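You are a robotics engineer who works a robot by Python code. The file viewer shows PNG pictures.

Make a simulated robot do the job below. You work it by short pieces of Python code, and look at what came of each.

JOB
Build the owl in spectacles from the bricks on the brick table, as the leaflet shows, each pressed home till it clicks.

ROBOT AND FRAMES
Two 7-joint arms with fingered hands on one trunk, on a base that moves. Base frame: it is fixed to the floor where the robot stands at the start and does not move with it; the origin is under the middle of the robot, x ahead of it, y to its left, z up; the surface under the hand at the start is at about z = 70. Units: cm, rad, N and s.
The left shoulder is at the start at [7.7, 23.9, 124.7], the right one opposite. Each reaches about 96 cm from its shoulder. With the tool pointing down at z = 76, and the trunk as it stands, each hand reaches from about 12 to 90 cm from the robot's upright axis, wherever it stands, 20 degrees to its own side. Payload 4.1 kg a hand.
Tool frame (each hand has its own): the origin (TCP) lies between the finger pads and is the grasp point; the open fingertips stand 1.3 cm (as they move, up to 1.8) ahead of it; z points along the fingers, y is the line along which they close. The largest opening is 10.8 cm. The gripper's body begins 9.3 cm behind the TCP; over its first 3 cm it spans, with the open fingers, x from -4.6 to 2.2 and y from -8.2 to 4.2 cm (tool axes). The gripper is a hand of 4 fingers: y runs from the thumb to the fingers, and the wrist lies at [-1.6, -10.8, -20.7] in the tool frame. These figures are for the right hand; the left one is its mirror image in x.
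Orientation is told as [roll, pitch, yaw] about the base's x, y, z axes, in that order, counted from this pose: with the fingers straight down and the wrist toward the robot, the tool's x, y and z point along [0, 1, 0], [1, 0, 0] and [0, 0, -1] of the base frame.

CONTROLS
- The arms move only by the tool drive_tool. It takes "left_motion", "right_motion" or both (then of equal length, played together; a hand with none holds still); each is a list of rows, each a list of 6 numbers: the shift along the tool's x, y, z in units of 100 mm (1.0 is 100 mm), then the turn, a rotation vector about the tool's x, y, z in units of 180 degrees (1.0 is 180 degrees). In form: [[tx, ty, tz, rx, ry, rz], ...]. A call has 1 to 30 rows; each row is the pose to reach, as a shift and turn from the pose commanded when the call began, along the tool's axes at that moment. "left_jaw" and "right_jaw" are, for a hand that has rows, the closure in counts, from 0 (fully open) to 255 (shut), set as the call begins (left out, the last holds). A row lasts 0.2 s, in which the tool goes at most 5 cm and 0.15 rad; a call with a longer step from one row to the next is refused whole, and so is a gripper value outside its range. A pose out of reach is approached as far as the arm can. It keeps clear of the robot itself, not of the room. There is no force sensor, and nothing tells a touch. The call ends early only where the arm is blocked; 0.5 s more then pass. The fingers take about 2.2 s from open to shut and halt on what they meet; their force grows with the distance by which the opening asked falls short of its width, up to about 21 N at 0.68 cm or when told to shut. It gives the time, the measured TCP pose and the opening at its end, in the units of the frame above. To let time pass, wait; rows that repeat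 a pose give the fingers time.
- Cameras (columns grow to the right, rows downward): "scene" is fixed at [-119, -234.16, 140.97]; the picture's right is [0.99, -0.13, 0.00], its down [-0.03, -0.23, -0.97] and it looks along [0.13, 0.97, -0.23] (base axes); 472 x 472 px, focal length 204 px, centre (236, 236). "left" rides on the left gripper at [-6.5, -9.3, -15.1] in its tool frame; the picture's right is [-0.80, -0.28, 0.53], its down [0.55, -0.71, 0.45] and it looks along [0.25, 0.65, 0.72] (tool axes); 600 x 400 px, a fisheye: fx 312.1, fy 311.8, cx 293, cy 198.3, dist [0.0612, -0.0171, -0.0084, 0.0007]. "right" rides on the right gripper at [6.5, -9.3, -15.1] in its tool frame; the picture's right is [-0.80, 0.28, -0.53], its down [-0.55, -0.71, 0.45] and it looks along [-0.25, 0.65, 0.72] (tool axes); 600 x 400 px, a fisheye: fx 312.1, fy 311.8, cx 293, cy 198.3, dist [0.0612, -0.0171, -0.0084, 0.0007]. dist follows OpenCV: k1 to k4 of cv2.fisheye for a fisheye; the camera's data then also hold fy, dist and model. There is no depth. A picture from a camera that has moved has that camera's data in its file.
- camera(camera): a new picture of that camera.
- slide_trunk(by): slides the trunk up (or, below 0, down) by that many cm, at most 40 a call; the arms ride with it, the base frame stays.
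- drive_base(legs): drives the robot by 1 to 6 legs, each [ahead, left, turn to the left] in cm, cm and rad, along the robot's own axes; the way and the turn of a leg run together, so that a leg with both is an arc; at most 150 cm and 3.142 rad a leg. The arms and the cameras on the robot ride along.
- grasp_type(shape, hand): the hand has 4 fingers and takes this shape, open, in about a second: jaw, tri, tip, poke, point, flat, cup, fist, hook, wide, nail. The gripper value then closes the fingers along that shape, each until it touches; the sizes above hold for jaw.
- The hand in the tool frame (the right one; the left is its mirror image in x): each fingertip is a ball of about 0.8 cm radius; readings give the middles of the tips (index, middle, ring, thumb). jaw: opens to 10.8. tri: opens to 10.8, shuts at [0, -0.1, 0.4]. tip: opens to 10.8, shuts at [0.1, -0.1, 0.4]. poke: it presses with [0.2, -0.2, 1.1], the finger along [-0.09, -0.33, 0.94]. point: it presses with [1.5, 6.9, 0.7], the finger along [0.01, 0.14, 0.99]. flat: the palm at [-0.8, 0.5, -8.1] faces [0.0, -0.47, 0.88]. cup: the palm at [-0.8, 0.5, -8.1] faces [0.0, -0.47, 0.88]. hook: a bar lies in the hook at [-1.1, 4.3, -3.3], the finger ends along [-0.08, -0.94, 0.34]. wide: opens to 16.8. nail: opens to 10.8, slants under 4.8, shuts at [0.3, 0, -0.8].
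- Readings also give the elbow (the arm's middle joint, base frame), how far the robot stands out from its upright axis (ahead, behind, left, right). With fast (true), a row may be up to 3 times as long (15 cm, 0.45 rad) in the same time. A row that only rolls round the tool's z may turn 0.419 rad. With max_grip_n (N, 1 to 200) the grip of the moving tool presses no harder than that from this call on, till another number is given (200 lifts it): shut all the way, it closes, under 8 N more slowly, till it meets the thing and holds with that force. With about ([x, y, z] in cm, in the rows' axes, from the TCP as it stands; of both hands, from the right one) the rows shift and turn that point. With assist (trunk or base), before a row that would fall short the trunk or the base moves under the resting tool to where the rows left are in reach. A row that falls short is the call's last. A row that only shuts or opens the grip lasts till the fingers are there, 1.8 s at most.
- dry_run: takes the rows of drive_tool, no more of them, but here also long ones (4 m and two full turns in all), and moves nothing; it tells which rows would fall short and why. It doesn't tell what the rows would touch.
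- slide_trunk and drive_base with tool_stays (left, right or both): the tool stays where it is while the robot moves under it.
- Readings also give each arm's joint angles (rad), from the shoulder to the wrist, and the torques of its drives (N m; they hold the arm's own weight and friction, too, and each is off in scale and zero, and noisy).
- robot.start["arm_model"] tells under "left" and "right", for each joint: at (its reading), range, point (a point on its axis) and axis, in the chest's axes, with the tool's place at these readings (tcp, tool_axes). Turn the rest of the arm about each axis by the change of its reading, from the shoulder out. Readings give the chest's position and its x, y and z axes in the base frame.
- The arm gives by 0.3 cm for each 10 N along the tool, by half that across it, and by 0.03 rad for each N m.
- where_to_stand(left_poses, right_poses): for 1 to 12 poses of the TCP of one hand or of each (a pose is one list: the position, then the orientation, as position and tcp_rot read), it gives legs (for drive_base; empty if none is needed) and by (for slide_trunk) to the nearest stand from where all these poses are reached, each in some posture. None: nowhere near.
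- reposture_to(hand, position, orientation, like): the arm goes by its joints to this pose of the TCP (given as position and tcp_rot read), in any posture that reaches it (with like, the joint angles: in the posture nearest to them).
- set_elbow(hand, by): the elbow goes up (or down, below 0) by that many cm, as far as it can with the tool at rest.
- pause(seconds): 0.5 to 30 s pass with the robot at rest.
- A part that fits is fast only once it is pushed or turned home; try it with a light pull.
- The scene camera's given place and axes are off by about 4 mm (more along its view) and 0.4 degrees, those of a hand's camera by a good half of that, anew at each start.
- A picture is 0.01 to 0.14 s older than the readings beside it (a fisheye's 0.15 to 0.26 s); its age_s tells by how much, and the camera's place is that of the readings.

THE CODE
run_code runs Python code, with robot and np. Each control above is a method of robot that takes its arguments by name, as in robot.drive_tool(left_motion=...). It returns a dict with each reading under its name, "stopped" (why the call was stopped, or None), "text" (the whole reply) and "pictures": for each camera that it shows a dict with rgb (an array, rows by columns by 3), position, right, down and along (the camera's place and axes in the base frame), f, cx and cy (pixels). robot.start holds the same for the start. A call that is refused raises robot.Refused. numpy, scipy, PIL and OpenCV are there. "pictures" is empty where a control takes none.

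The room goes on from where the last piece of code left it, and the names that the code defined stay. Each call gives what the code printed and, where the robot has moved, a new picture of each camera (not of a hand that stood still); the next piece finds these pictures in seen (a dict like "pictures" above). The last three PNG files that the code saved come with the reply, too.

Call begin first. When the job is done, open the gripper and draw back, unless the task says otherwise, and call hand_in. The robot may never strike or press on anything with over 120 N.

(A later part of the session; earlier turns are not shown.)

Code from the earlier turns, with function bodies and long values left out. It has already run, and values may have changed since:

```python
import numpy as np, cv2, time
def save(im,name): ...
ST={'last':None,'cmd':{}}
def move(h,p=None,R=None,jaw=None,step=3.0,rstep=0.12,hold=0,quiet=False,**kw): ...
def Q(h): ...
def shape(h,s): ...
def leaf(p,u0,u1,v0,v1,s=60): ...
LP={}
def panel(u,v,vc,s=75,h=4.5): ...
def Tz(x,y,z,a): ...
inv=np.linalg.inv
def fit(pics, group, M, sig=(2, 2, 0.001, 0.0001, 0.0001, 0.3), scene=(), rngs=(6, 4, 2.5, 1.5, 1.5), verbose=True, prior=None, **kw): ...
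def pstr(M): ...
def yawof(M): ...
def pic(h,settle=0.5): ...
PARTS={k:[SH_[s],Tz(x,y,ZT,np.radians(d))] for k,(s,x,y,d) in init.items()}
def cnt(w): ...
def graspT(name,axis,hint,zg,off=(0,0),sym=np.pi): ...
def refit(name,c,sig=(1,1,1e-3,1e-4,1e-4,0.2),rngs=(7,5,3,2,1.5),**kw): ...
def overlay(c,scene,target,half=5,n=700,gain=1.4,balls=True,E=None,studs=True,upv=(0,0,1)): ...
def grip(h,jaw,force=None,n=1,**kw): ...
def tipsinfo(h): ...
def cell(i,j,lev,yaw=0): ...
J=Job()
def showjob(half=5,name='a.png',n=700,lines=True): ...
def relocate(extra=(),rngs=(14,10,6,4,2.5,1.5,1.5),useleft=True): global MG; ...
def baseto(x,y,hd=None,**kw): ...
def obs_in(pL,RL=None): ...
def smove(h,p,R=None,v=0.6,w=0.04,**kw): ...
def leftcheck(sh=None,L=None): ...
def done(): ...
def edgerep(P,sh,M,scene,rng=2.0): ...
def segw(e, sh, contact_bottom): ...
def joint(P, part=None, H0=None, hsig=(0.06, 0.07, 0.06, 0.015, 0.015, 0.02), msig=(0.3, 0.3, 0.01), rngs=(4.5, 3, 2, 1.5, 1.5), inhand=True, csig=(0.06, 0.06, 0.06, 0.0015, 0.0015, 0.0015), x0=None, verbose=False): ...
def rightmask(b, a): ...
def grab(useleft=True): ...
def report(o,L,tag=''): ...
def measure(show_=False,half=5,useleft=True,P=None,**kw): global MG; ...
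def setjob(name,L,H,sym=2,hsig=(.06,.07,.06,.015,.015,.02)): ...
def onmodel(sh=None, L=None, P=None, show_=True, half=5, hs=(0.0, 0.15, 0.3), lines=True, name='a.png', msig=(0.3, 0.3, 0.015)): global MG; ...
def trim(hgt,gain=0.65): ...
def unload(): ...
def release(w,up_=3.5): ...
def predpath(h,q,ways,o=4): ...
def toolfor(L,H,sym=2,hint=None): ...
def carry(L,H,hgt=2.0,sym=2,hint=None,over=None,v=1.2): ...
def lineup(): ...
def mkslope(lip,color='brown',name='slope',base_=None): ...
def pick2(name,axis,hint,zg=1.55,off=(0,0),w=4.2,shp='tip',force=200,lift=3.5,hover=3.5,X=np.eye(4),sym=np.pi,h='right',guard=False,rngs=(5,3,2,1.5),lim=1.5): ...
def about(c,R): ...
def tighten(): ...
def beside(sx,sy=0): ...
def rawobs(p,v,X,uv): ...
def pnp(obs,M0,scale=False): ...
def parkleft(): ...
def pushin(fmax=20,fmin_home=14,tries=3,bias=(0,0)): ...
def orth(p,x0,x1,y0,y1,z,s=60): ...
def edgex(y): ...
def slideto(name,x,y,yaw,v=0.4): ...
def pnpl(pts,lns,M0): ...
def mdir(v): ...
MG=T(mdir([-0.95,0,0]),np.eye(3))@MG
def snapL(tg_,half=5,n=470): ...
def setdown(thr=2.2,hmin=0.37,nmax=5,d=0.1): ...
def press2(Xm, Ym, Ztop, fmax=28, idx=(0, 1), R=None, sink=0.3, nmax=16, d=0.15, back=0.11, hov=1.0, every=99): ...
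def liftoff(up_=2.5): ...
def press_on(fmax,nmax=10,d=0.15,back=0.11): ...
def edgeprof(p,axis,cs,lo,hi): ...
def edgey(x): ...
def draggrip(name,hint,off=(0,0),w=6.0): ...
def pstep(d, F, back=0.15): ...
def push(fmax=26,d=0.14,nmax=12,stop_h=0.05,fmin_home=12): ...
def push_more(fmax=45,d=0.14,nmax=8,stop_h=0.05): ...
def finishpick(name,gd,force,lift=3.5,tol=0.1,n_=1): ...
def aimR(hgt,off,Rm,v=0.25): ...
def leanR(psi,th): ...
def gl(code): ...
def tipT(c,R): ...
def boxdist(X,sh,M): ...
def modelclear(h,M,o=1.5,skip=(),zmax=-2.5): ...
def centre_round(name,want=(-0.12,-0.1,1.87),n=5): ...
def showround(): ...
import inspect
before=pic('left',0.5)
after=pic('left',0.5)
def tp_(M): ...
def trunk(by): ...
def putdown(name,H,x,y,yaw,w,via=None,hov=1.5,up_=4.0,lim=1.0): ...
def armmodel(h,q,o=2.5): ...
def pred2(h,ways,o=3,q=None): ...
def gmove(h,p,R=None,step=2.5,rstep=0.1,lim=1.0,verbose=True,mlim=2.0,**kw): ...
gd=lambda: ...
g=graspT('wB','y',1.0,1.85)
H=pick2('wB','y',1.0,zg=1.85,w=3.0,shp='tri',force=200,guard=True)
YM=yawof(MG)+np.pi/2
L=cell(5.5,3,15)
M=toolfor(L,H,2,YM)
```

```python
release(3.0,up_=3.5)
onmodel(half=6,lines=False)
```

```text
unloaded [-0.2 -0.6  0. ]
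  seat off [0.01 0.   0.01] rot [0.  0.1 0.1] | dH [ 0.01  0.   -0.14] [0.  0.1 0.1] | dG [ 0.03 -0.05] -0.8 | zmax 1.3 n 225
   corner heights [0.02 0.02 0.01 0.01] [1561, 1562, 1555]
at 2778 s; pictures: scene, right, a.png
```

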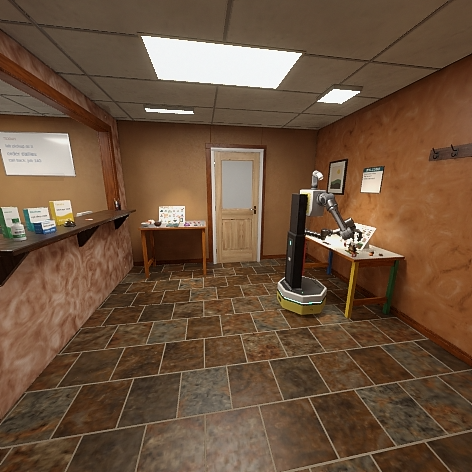

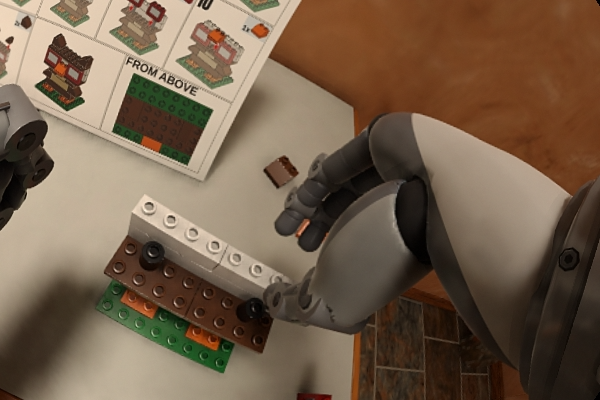

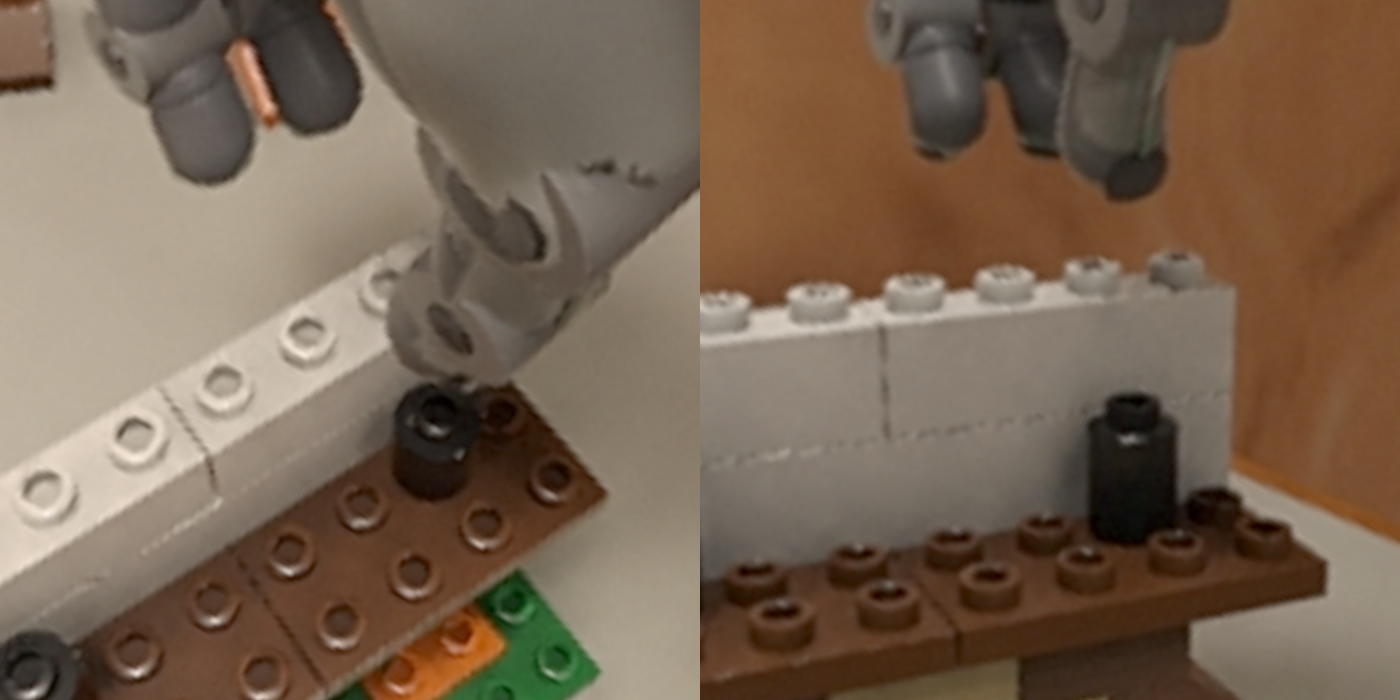

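```python
done()
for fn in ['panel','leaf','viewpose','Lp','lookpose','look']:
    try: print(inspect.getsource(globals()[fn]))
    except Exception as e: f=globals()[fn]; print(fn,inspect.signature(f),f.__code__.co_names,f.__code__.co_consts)
import os,glob
print(sorted(glob.glob('*.png'))[:80])
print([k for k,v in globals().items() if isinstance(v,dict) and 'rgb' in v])
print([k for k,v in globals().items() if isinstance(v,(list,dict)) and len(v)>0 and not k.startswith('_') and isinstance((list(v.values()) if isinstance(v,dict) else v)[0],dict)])
print(PARTS['rA'][0].V.min(0),PARTS['rA'][0].V.max(0),PARTS['rA'][0].__dict__.keys())
```

```text
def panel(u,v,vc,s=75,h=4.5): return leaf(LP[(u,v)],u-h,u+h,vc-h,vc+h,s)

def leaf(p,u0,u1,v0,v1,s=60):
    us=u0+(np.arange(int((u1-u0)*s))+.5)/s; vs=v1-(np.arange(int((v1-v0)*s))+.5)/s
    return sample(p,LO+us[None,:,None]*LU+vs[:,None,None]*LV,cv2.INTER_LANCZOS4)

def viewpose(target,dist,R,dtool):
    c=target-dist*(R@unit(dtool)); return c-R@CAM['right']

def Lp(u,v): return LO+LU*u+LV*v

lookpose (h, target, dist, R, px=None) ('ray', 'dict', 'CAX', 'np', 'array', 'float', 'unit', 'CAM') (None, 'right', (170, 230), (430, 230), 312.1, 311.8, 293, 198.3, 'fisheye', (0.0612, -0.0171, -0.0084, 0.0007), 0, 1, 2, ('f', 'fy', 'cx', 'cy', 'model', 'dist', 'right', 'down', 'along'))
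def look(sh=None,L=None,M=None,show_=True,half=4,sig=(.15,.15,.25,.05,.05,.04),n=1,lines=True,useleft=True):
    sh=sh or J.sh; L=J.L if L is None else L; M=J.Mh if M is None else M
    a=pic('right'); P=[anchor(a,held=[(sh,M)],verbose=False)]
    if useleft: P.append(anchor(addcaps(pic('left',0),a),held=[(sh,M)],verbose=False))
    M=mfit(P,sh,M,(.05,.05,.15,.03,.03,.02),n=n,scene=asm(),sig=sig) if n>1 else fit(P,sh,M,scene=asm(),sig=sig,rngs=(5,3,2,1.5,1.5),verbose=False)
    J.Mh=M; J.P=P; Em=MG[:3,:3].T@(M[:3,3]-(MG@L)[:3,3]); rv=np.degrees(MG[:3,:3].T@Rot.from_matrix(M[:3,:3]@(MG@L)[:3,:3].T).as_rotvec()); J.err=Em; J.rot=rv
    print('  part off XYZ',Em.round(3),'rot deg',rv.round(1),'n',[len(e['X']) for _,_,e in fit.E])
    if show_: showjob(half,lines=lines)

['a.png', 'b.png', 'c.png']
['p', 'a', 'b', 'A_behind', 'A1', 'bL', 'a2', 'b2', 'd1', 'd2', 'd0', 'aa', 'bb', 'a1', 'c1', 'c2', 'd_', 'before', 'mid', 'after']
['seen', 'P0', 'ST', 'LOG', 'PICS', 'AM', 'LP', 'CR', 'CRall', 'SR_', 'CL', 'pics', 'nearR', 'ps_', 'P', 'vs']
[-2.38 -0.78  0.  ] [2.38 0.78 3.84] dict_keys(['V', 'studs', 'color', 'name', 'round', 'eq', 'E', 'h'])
at 2778 s; pictures: none, as the robot has not moved
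```

```python
print(LP.keys())
for k,p_ in LP.items(): print(k,np.round(p_['position'],1))
k0=list(LP.keys())
a=pic('right')
save(leaf(a,-22,22,0,32,s=30),'a.png')
```

```text
dict_keys([(37, 21), (29, 21), (21, 21), (13, 21), (5, 21), (5, 13), (13, 13), (21, 13), (29, 13), (37, 13), (36, 7), (28, 7), (21, 7), (13, 7), (5, 7)])
(37, 21) [ 46.5 -27.7  98.4]
(29, 21) [ 46.2 -19.6  98.6]
(21, 21) [ 46.  -11.5  98.3]
(13, 21) [45.6 -3.9 98.4]
(5, 21) [45.4  4.3 98.4]
(5, 13) [41.4  4.2 91.5]
(13, 13) [41.8 -3.8 91.6]
(21, 13) [ 41.9 -12.   91.3]
(29, 13) [ 42.2 -20.   91.6]
(37, 13) [ 42.5 -28.2  91.6]
(36, 7) [ 39.7 -26.8  86.4]
(28, 7) [ 39.3 -19.1  86.3]
(21, 7) [ 39.1 -11.9  86.3]
(13, 7) [38.6 -4.  86.4]
(5, 7) [38.6  4.1 86.2]
at 2778 s; pictures: scene, a.png
```

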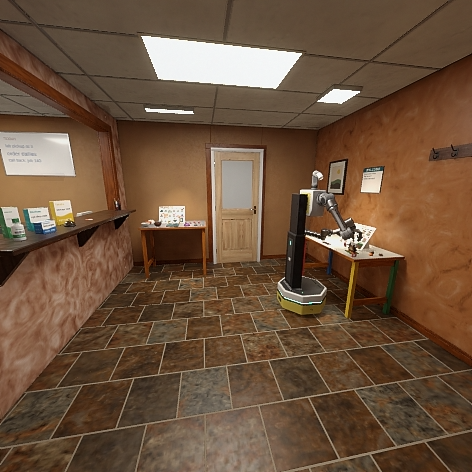

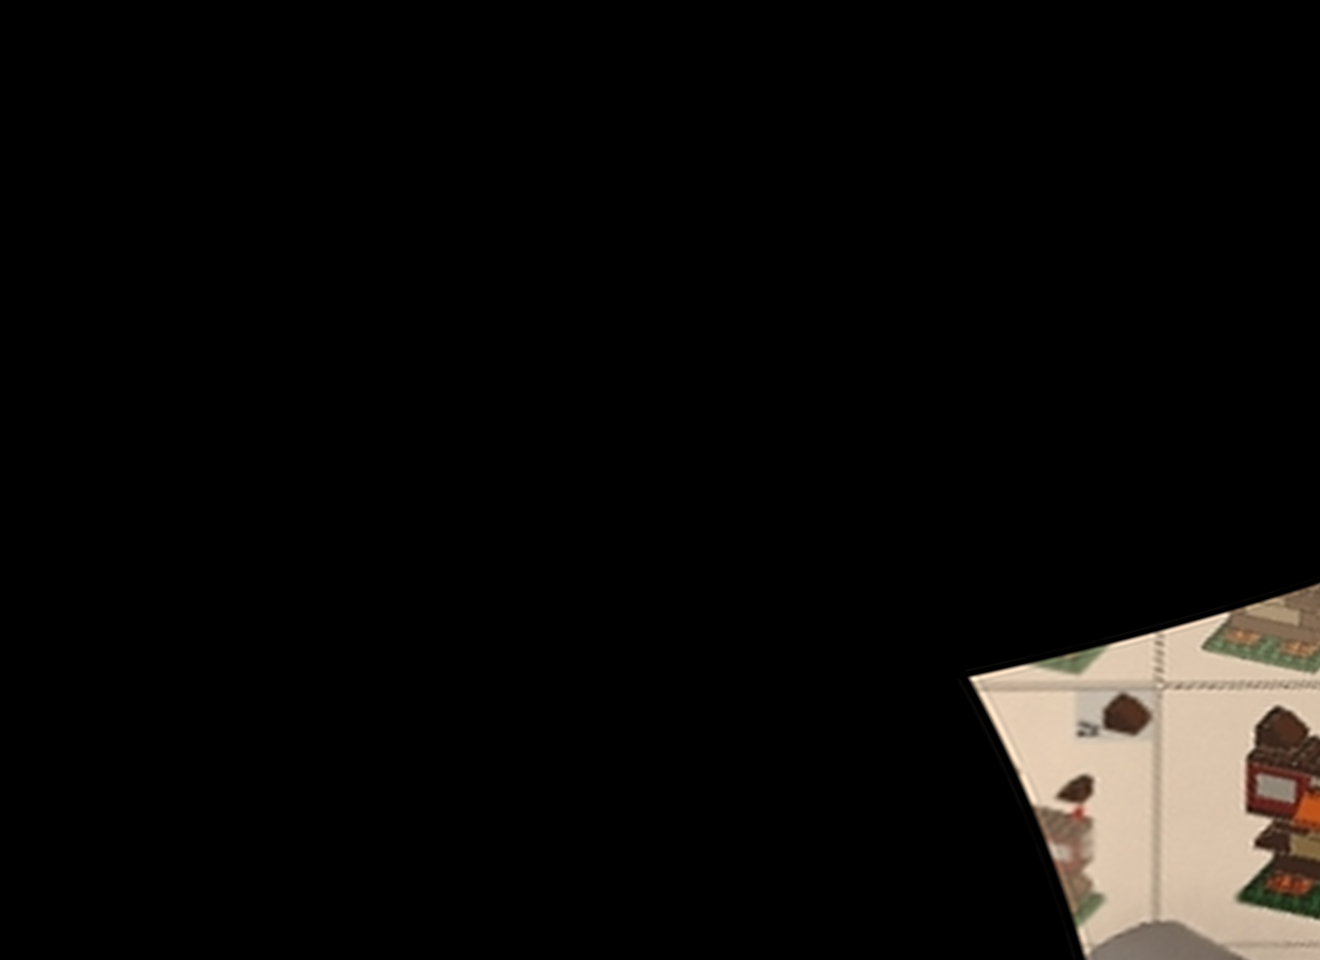

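```python
save(np.hstack([panel(21,13,13.3,s=70),panel(29,13,13.3,s=70),panel(37,13,13.3,s=70)]),'a.png')
save(np.hstack([panel(5,7,4.8,s=70),panel(13,7,4.8,s=70),panel(21,7,4.8,s=70)]),'b.png')
```

```text
at 2778 s; pictures: a.png, b.png
```

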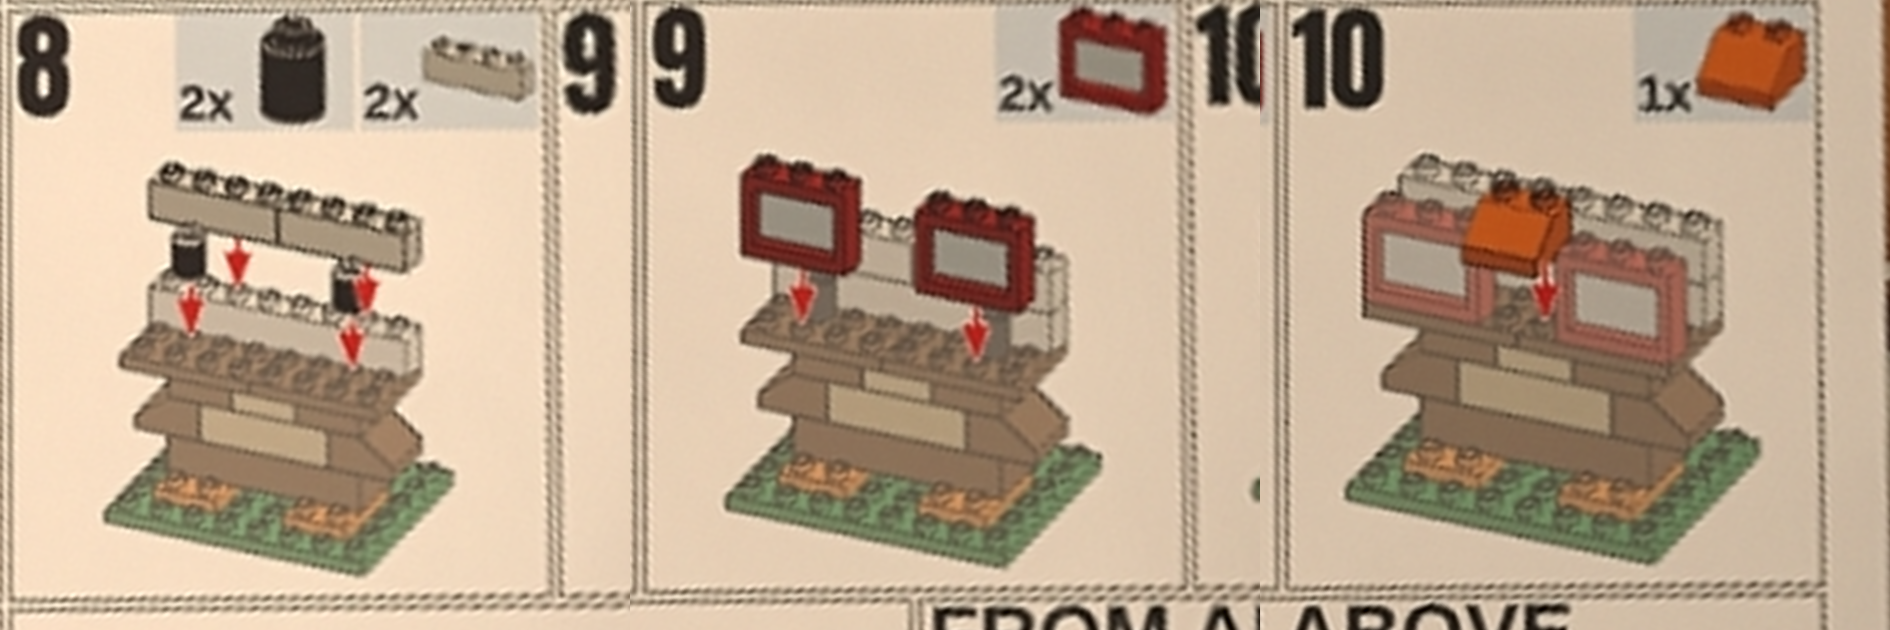

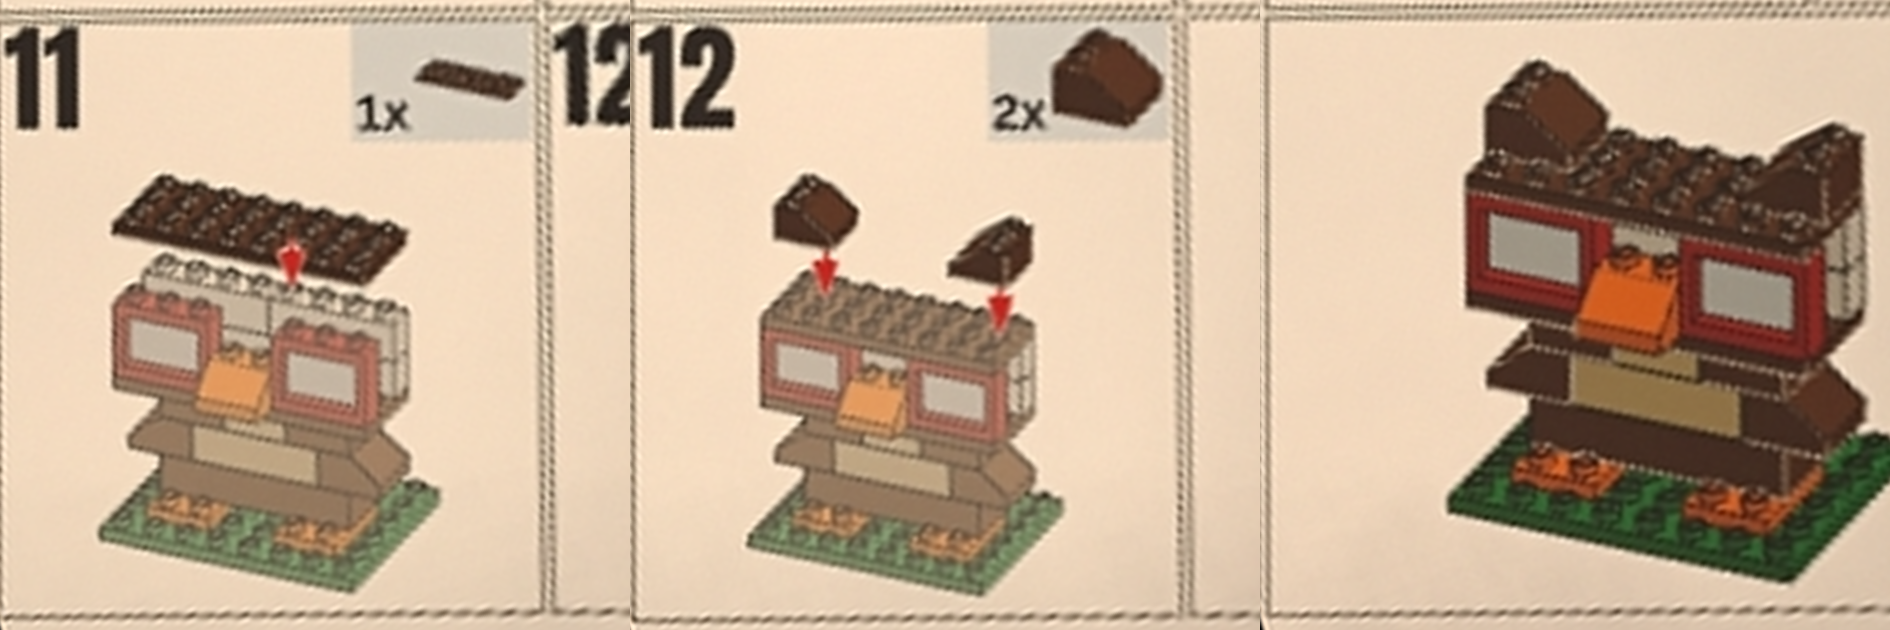

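```python
smove('right',ST['cmd']['right'][0]+[0,0,2.5],v=1.0)
bL=pic('left',0)
shape('right','tip'); grip('right',cnt(6.0),force=200,n=2)
gmove('right',[36,-50,87],[0,0,0.8])
gmove('right',[36,-52,78],[0,0,1.2])
a1=pic('right'); refit('rB',a1,rngs=(6,4,2.5,1.5))
gmove('right',[33,-48,78.5],[0,0,0.05])
a2=pic('right'); refit('rB',a2,rngs=(6,4,2.5,1.5))
c=PARTS['rB'][1][:3,3]+[0,0,2]
save(np.hstack([overlay(p,[],c,3.5,600,gain=1.8,balls=False) for p in (a1,a2)]+[overlay(bL,[],PARTS['rA'][1][:3,3]+[0,0,2],3.5,600,gain=1.8,balls=False)]),'a.png')
```

```text
right [ 35.72 -50.04  87.05] [ 0.258  1.37  -0.941  2.257  0.721 -0.571  0.358] [ 24.   31.1  45.8 102.6   7.6]
right [ 35.82 -52.11  78.03] [ 0.618  1.325 -1.393  1.99   1.426 -0.333 -0.562] [21.9 32.8 45.9 94.2  5.7]
fit [30.924 -48.991 70.000 | -0.0 0.0 3.43] n 206 med 0.20 sd [0.007 0.005 0.001 0.    0.    0.003]
right [ 32.9  -47.94  78.49] [-1.750e-01  7.820e-01 -6.340e-01  2.171e+00 -2.000e-03 -1.056e+00
  8.870e-01] [22.3 33.2 48.8 92.2  5.4]
fit [30.822 -48.929 70.000 | -0.0 0.0 2.84] n 208 med 0.19 sd [0.007 0.006 0.001 0.    0.    0.003]
at 2800 s; pictures: scene, right, a.png
```

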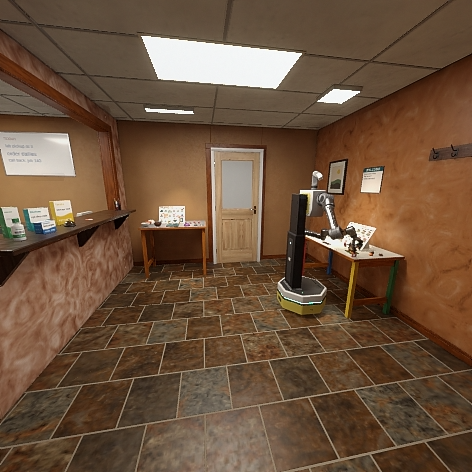

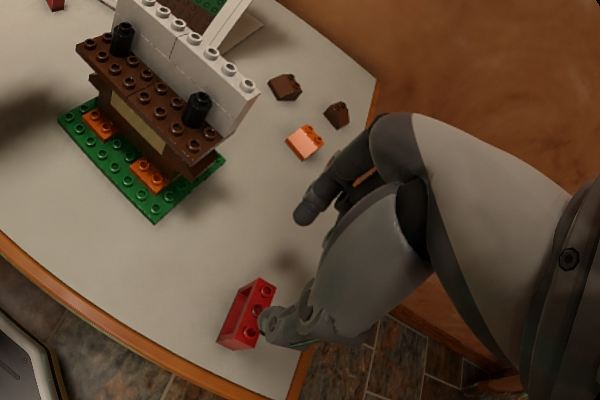

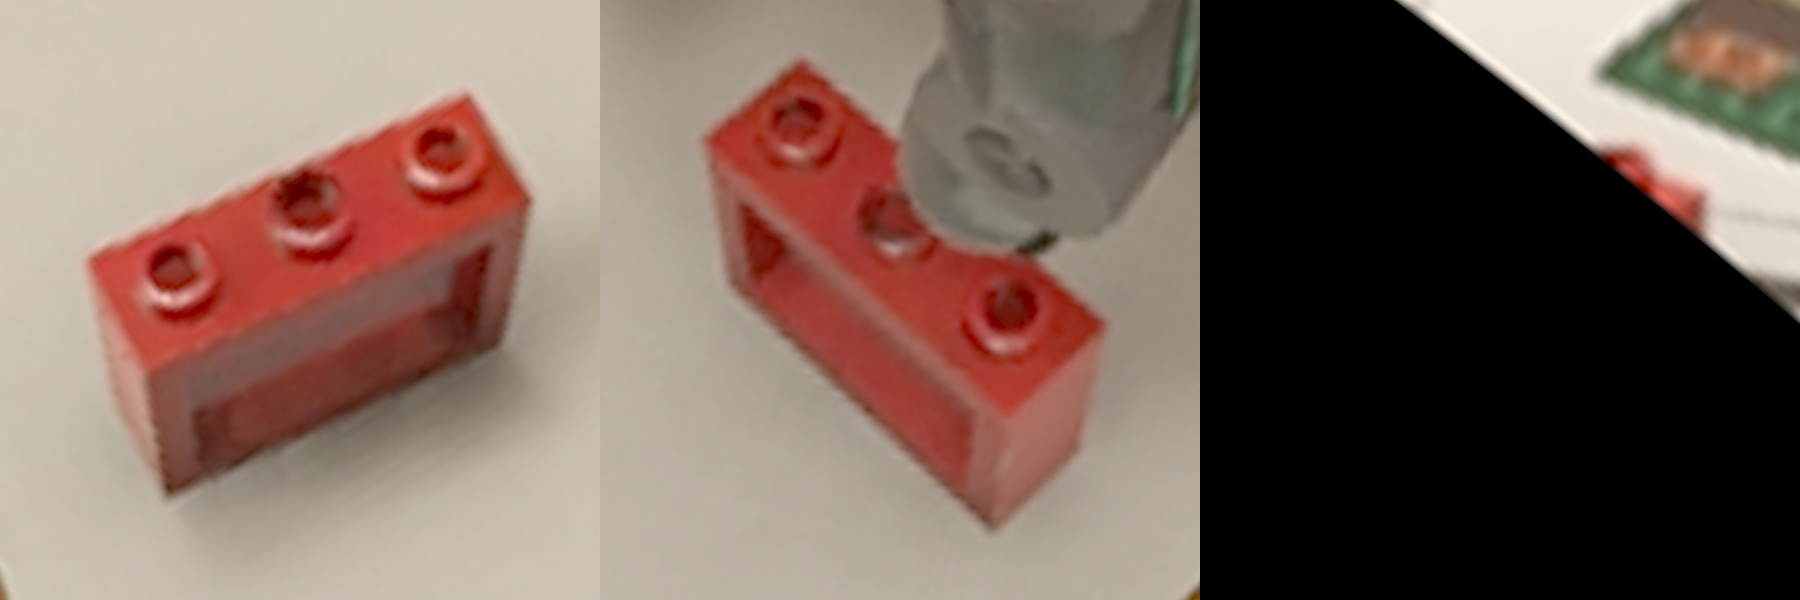

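```python
im1=leaf(LP[(29,13)],25.8,30.6,13.0,16.0,s=200); im2=leaf(LP[(29,13)],29.8,32.6,15.3,18.3,s=200)
im3=leaf(LP[(21,7)],19.0,25.8,3.6,7.6,s=200)
save(np.hstack([im1,im2]),'a.png'); save(im3,'b.png')
# earlier views of the other window
ims=[]
for p_ in (before,after):
    ims.append(overlay(p_,[],PARTS['rA'][1][:3,3]+[0,0,2],3.5,600,gain=1.6,balls=False))
save(np.hstack(ims),'c.png')
```

```text
at 2800 s; pictures: a.png, b.png, c.png
```

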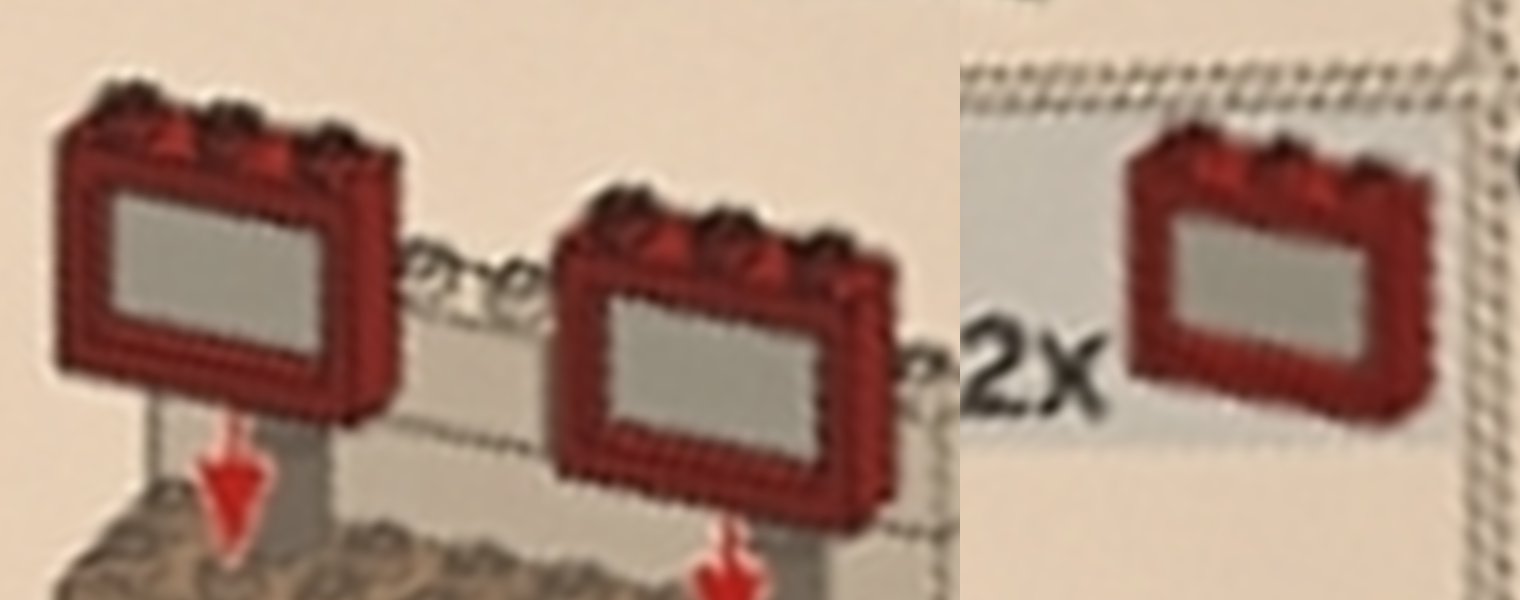

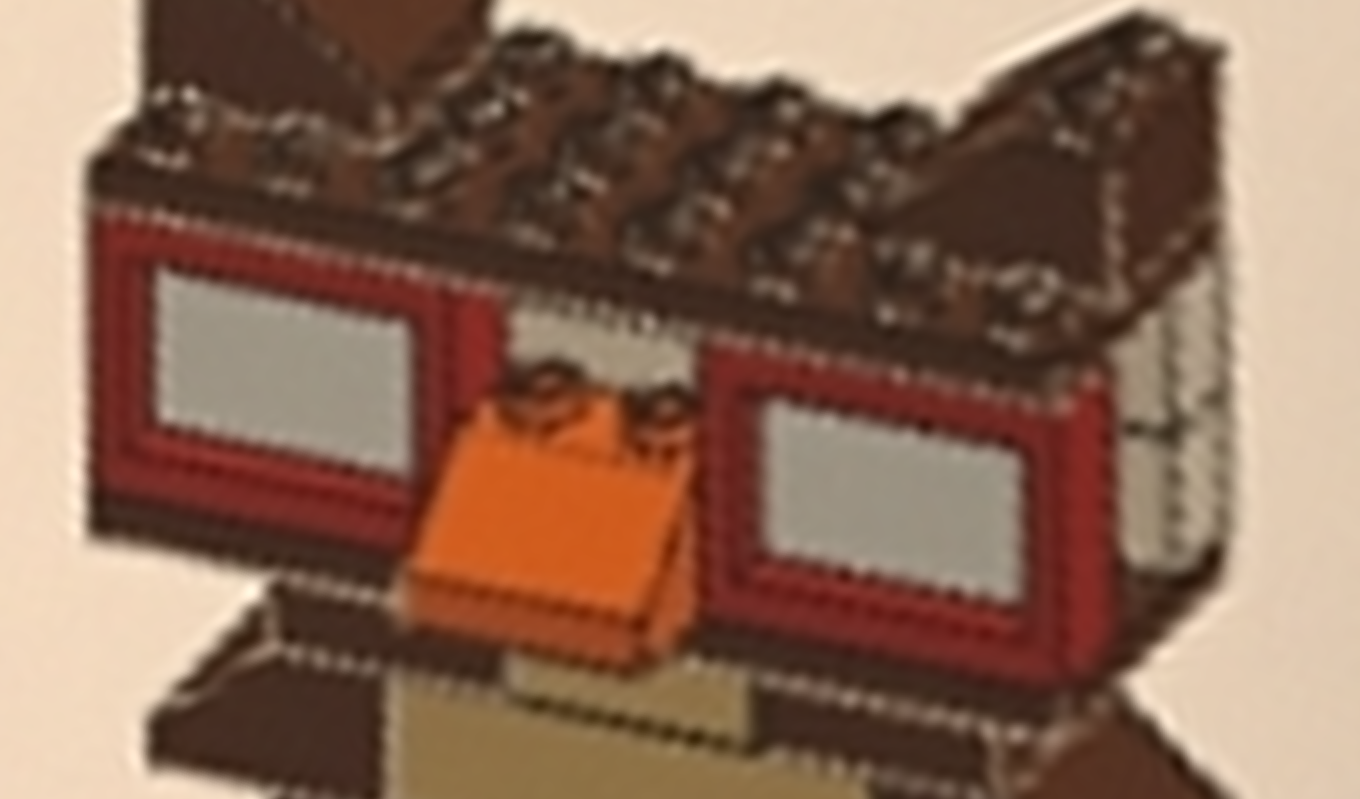

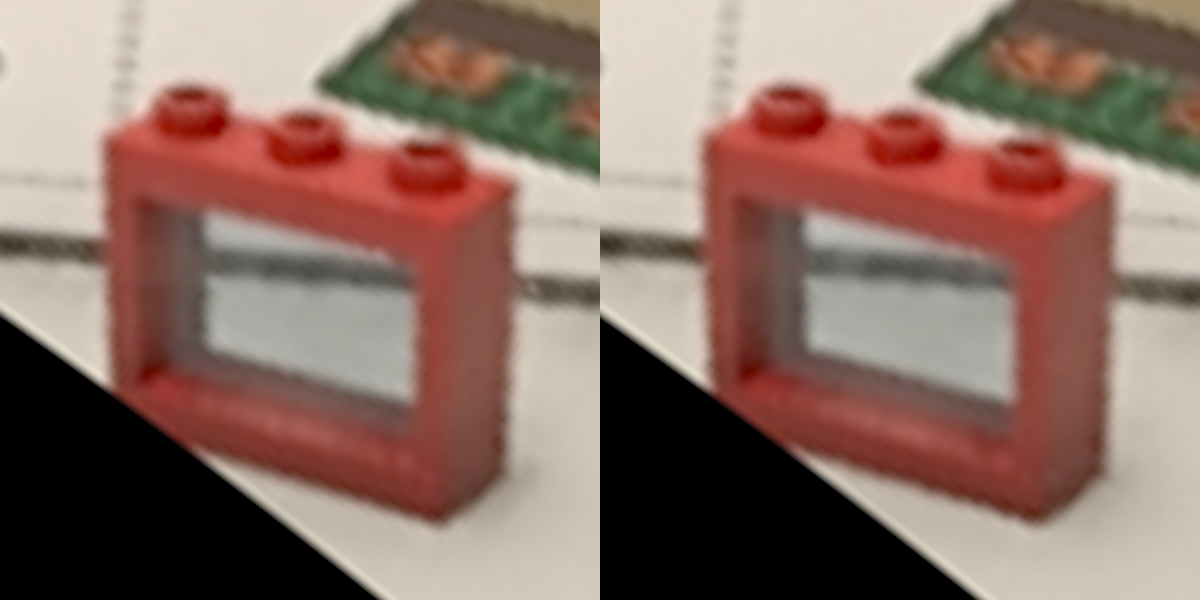

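```python
obs_in([37,-16,85.5])
H=pick2('rB','x',0.05,zg=3.3,w=6.0,shp='tip',force=15,hover=3.5,lift=3.0)
a=pic('right'); print(pstr(H))
Mh=fit(a,PARTS['rB'][0],a['T']@H,sig=(.1,.1,.08,.04,.04,.05),rngs=(4,3,2,1.5)); H=inv(a['T'])@Mh; print(pstr(H))
save(overlay(a,[(PARTS['rB'][0],Mh)],Mh[:3,3]+[0,0,2],4,700,gain=1.8),'a.png')
```

```text
left [ 36.95 -16.18  85.5 ] [-0.152  0.38  -0.815  1.763 -1.714 -0.518  1.916] [-6.72, 16.81, 93.02] [18.7 21.4 46.7 79.6]
fit [30.861 -48.903 70.000 | -0.0 -0.0 3.09] n 211 med 0.14 sd [0.009 0.005 0.001 0.    0.    0.003]
grasp err [ 0.05 -0.08  0.1 ]
w 4.17 [[-0.09, 2.59, 0.38], [-0.9, -0.38, -6.24], [-2.71, -0.37, -7.05], [-0.29, -3.15, 0.29]]
[-0.071 -0.265 3.201 | -179.8 0.1 89.49]
fit [30.700 -48.954 73.016 | 0.3 0.5 4.50] n 144 med 0.12 sd [0.033 0.017 0.058 0.003 0.006 0.003]
[-0.099 -0.137 3.261 | -179.5 -0.4 88.11]
at 2811 s; pictures: scene, right, left, a.png
```

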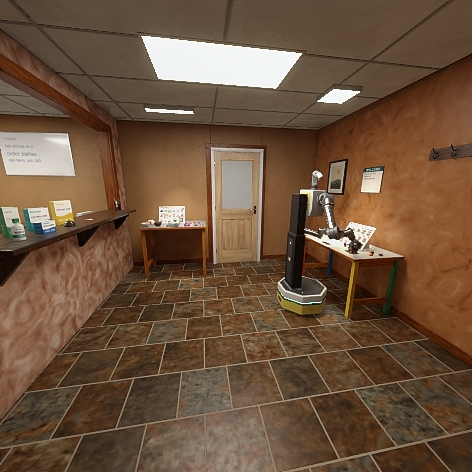

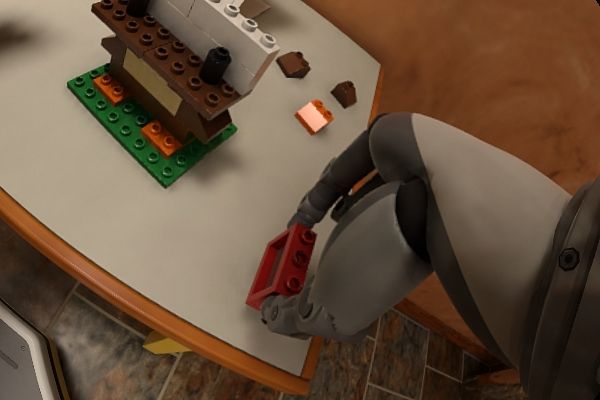

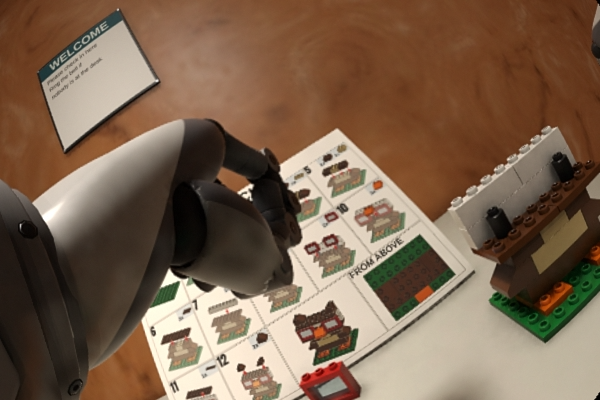

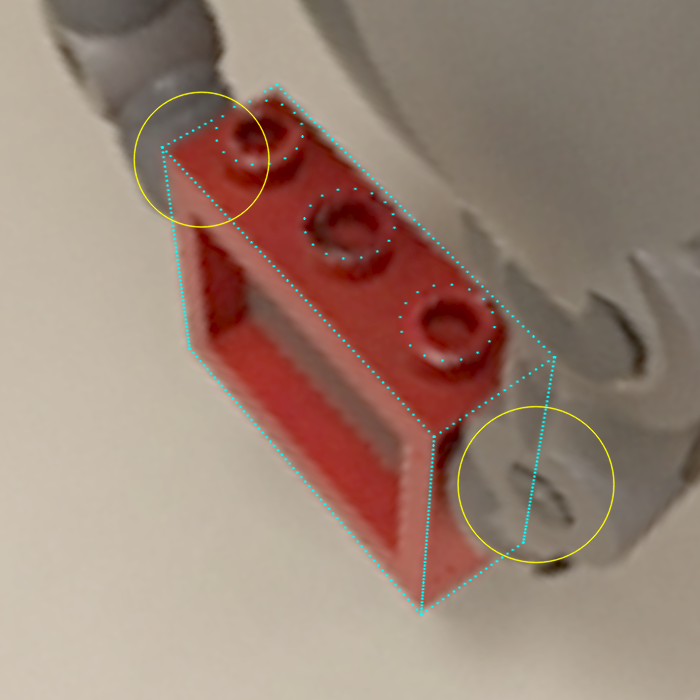

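```python
YM=yawof(MG)+np.pi/2
L=cell(1,1,12)
smove('right',[31,-48,87.5],v=1.2)
M=toolfor(Tz(0,-0.6,0,0)@L,H,2,YM+np.pi/2); print(pstr(M))
gmove('right',[M[0,3],M[1,3],87],M[:3,:3],step=2.0,rstep=0.08)
obs_in([36,M[1,3]+15,85])
P=relocate(rngs=(6,4,2.5,1.5,1.5))
carry(Tz(0,-0.6,0,0)@L,H,hgt=2.6,sym=2,hint=YM+np.pi/2,over=3.6)
setjob('rB',L,H,2,hsig=(0.06,0.07,0.06,0.02,0.025,0.02)); measure(True,5)
```

```text
[36.868 -29.643 80.940 | 179.6 0.5 169.52]
right [ 36.71 -29.58  86.97] [ 0.574  0.918 -1.061  2.211  0.993 -0.918 -0.126] [ 19.9  20.8  44.9 101.1   5. ]
left [ 35.92 -14.76  85.05] [-0.162  0.426 -0.827  1.768 -1.747 -0.541  1.979] [-7.33, 18.16, 93.72] [19.1 22.3 47.5 79.1]
model moved [-0.1  -0.02 -0.  ] -0.14 [39.244 -34.199 70.000 | 0.0 -0.0 -98.74]
right [ 36.65 -29.59  83.46] [ 0.539  0.885 -1.089  2.136  0.96  -0.871 -0.175]
   off [ 0.13 -0.69  2.61] rot [ 0.2  0.4 -0.3] | dH [-0.01 -0.   -0.07] [-0.4 -0.3  0.1] | dG [0.02 0.06] 0.1 | zmax 0.9 n 292
at 2830 s; pictures: scene, right, left, a.png
```

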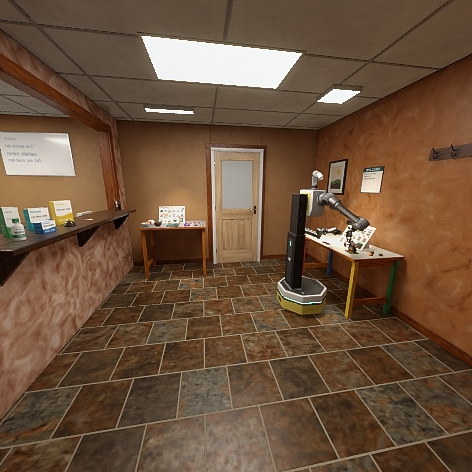

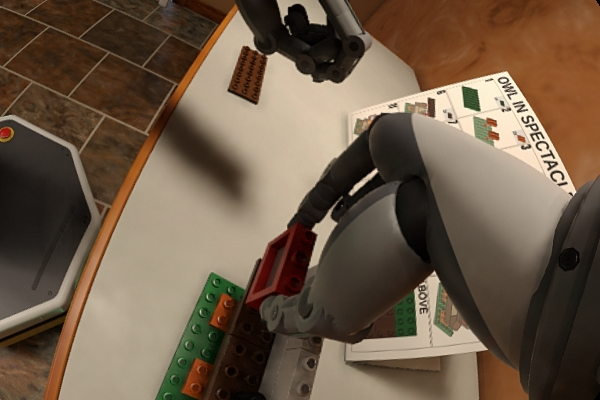

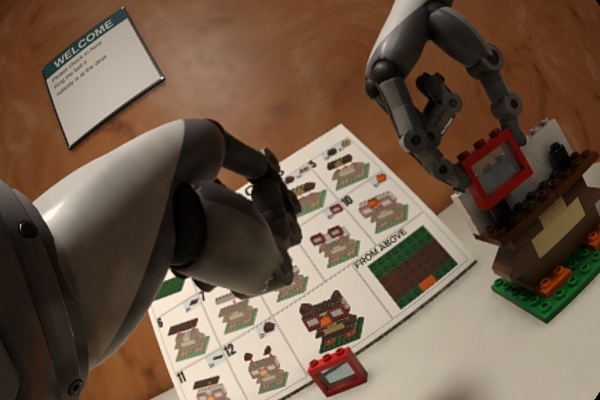

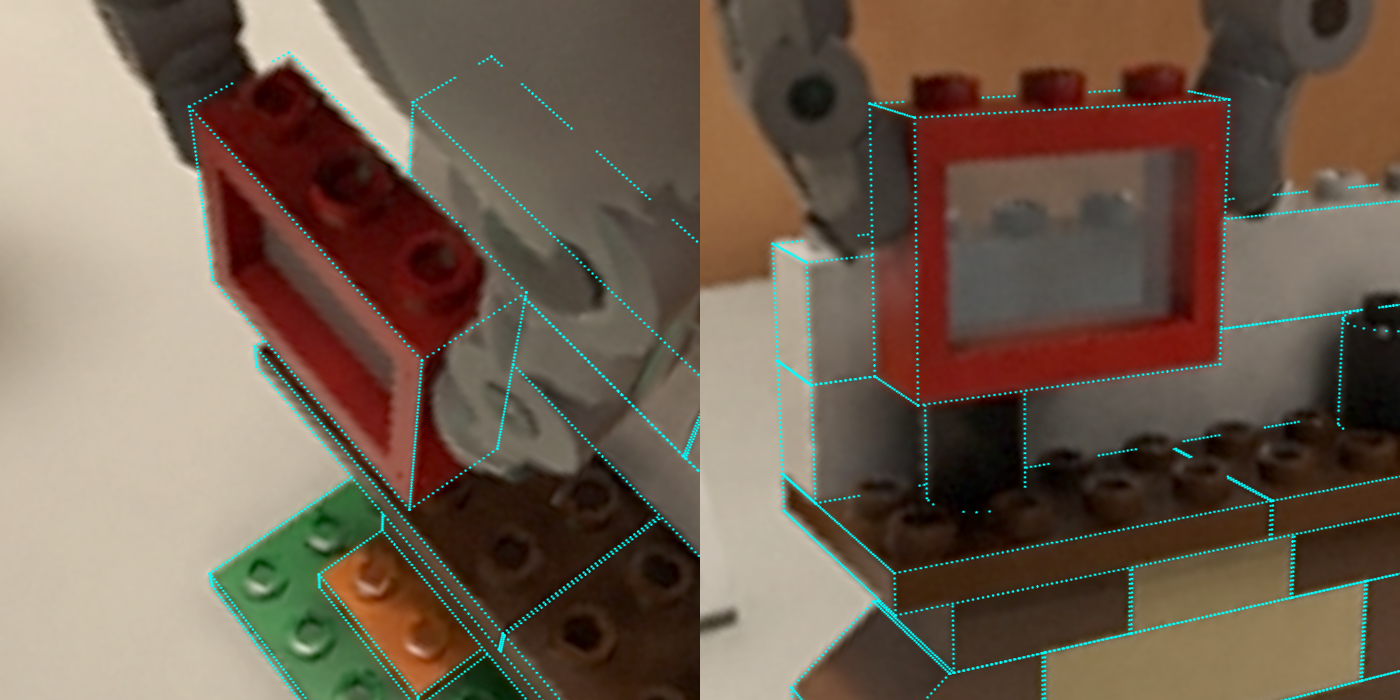

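```python
tighten(); J.hsig=(0.04,0.04,0.04,0.015,0.015,0.012)
beside(0,-1); showjob(5)
```

```text
off [-0.09 -0.35  1.61] rot [ 0.1  0.2 -0.3] | dH [-0.    0.01 -0.01] [-0.1 -0.1  0. ] | dG [-0.05  0.02] 0.0 | zmax 1.0 n 290
   off [-0.01 -0.29  0.88] rot [0.1 0.1 0.1] | dH [ 0.01 -0.   -0.01] [-0.2 -0.   0.1] | dG [ 0.04 -0.01] 0.0 | zmax 1.1 n 282
   off [ 0.16 -0.01  0.46] rot [ 0.2 -0.4  0.1] | dH [-0.01  0.01  0.  ] [-0.  -0.2  0.1] | dG [ 0.01 -0.  ] -0.0 | zmax 1.2 n 290
   off [-0.09 -0.02  0.55] rot [0.  0.1 0.1] | dH [-0.    0.01 -0.  ] [-0.  -0.1  0.1] | dG [-0.06 -0.01] -0.0 | zmax 0.7 n 290
   off [ 0.04 -0.02  0.56] rot [0.  0.2 0.2] | dH [-0.    0.01 -0.01] [-0.  -0.1  0.1] | dG [ 0.01 -0.02] 0.0 | zmax 0.7 n 297
at 2839 s; pictures: scene, right, a.png
```

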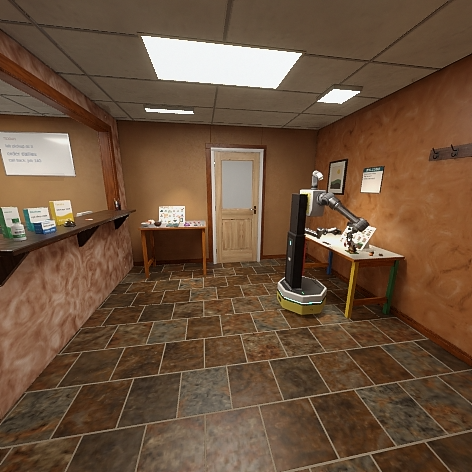

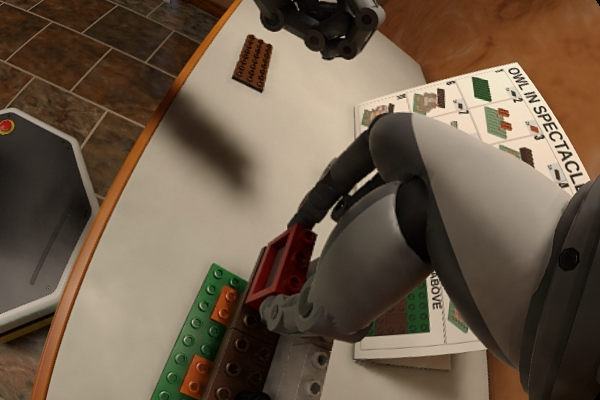

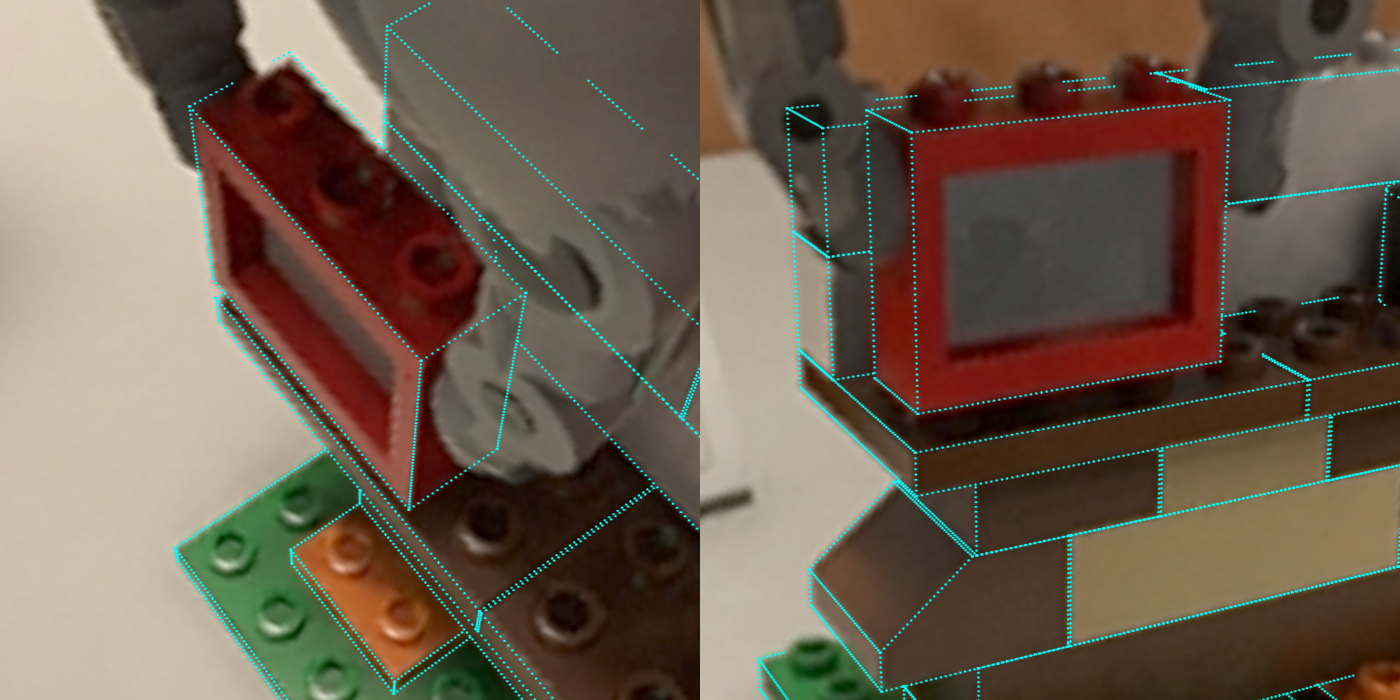

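```python
pushin(fmax=14,fmin_home=12,bias=(0,-0.02)); showjob(5); tipsinfo('right')
```

```text
F [-0.5  0.3  2. ]   off [ 0.05 -0.01  0.4 ] rot [0.2 0.3 0.1] | dH [-0.01  0.   -0.03] [-0.2 -0.3  0.1] | dG [0.02 0.02] 0.0 | zmax 1.2 n 291
F [-0.5 -0.   3.6]   off [-0.02  0.03  0.34] rot [ 0.4  0.1 -0.1] | dH [-0.03  0.01 -0.03] [-0.1 -0.5  0.1] | dG [-0.03 -0.05] 0.2 | zmax 1.1 n 293
F [-0.6 -0.9  4.4]   off [-0.03  0.03  0.31] rot [ 0.3 -0.1 -0. ] | dH [-0.02 -0.   -0.03] [ 0.1 -0.4  0. ] | dG [0.02 0.01] 0.1 | zmax 1.2 n 294
F [-0.9 -1.   7.9]   off [-0.03  0.03  0.3 ] rot [ 1.3  0.  -0.1] | dH [-0.07  0.01 -0.06] [ 0.  -1.3  0.1] | dG [-0.04  0.01] -0.0 | zmax 1.1 n 291
F [-1.6 -1.3 10.1]   off [-0.04  0.04  0.27] rot [ 0.4 -0.  -0.1] | dH [ 0.05 -0.02 -0.05] [ 0.1  0.9 -0.1] | dG [-0.03  0.01] 0.0 | zmax 1.1 n 289
F [-1.6 -1.1  9.4]   off [-0.03  0.04  0.1 ] rot [-0.  -0.  -0.1] | dH [0.02 0.01 0.01] [0.  0.5 0.1] | dG [0.05 0.01] -0.0 | zmax 1.5 n 280
F [-3.1 -1.8 12.2]   off [-0.04  0.03 -0.  ] rot [ 0.4 -0.  -0.1] | dH [-0.02 -0.03 -0.02] [-0.1 -0.5 -0. ] | dG [ 0.   -0.03] 0.0 | zmax 1.1 n 303
w 4.19 [[0.06, 2.62, 0.43], [-0.9, -0.38, -6.24], [-2.71, -0.37, -7.05], [-0.28, -3.18, 0.29]]
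at 2856 s; pictures: scene, right, a.png
```

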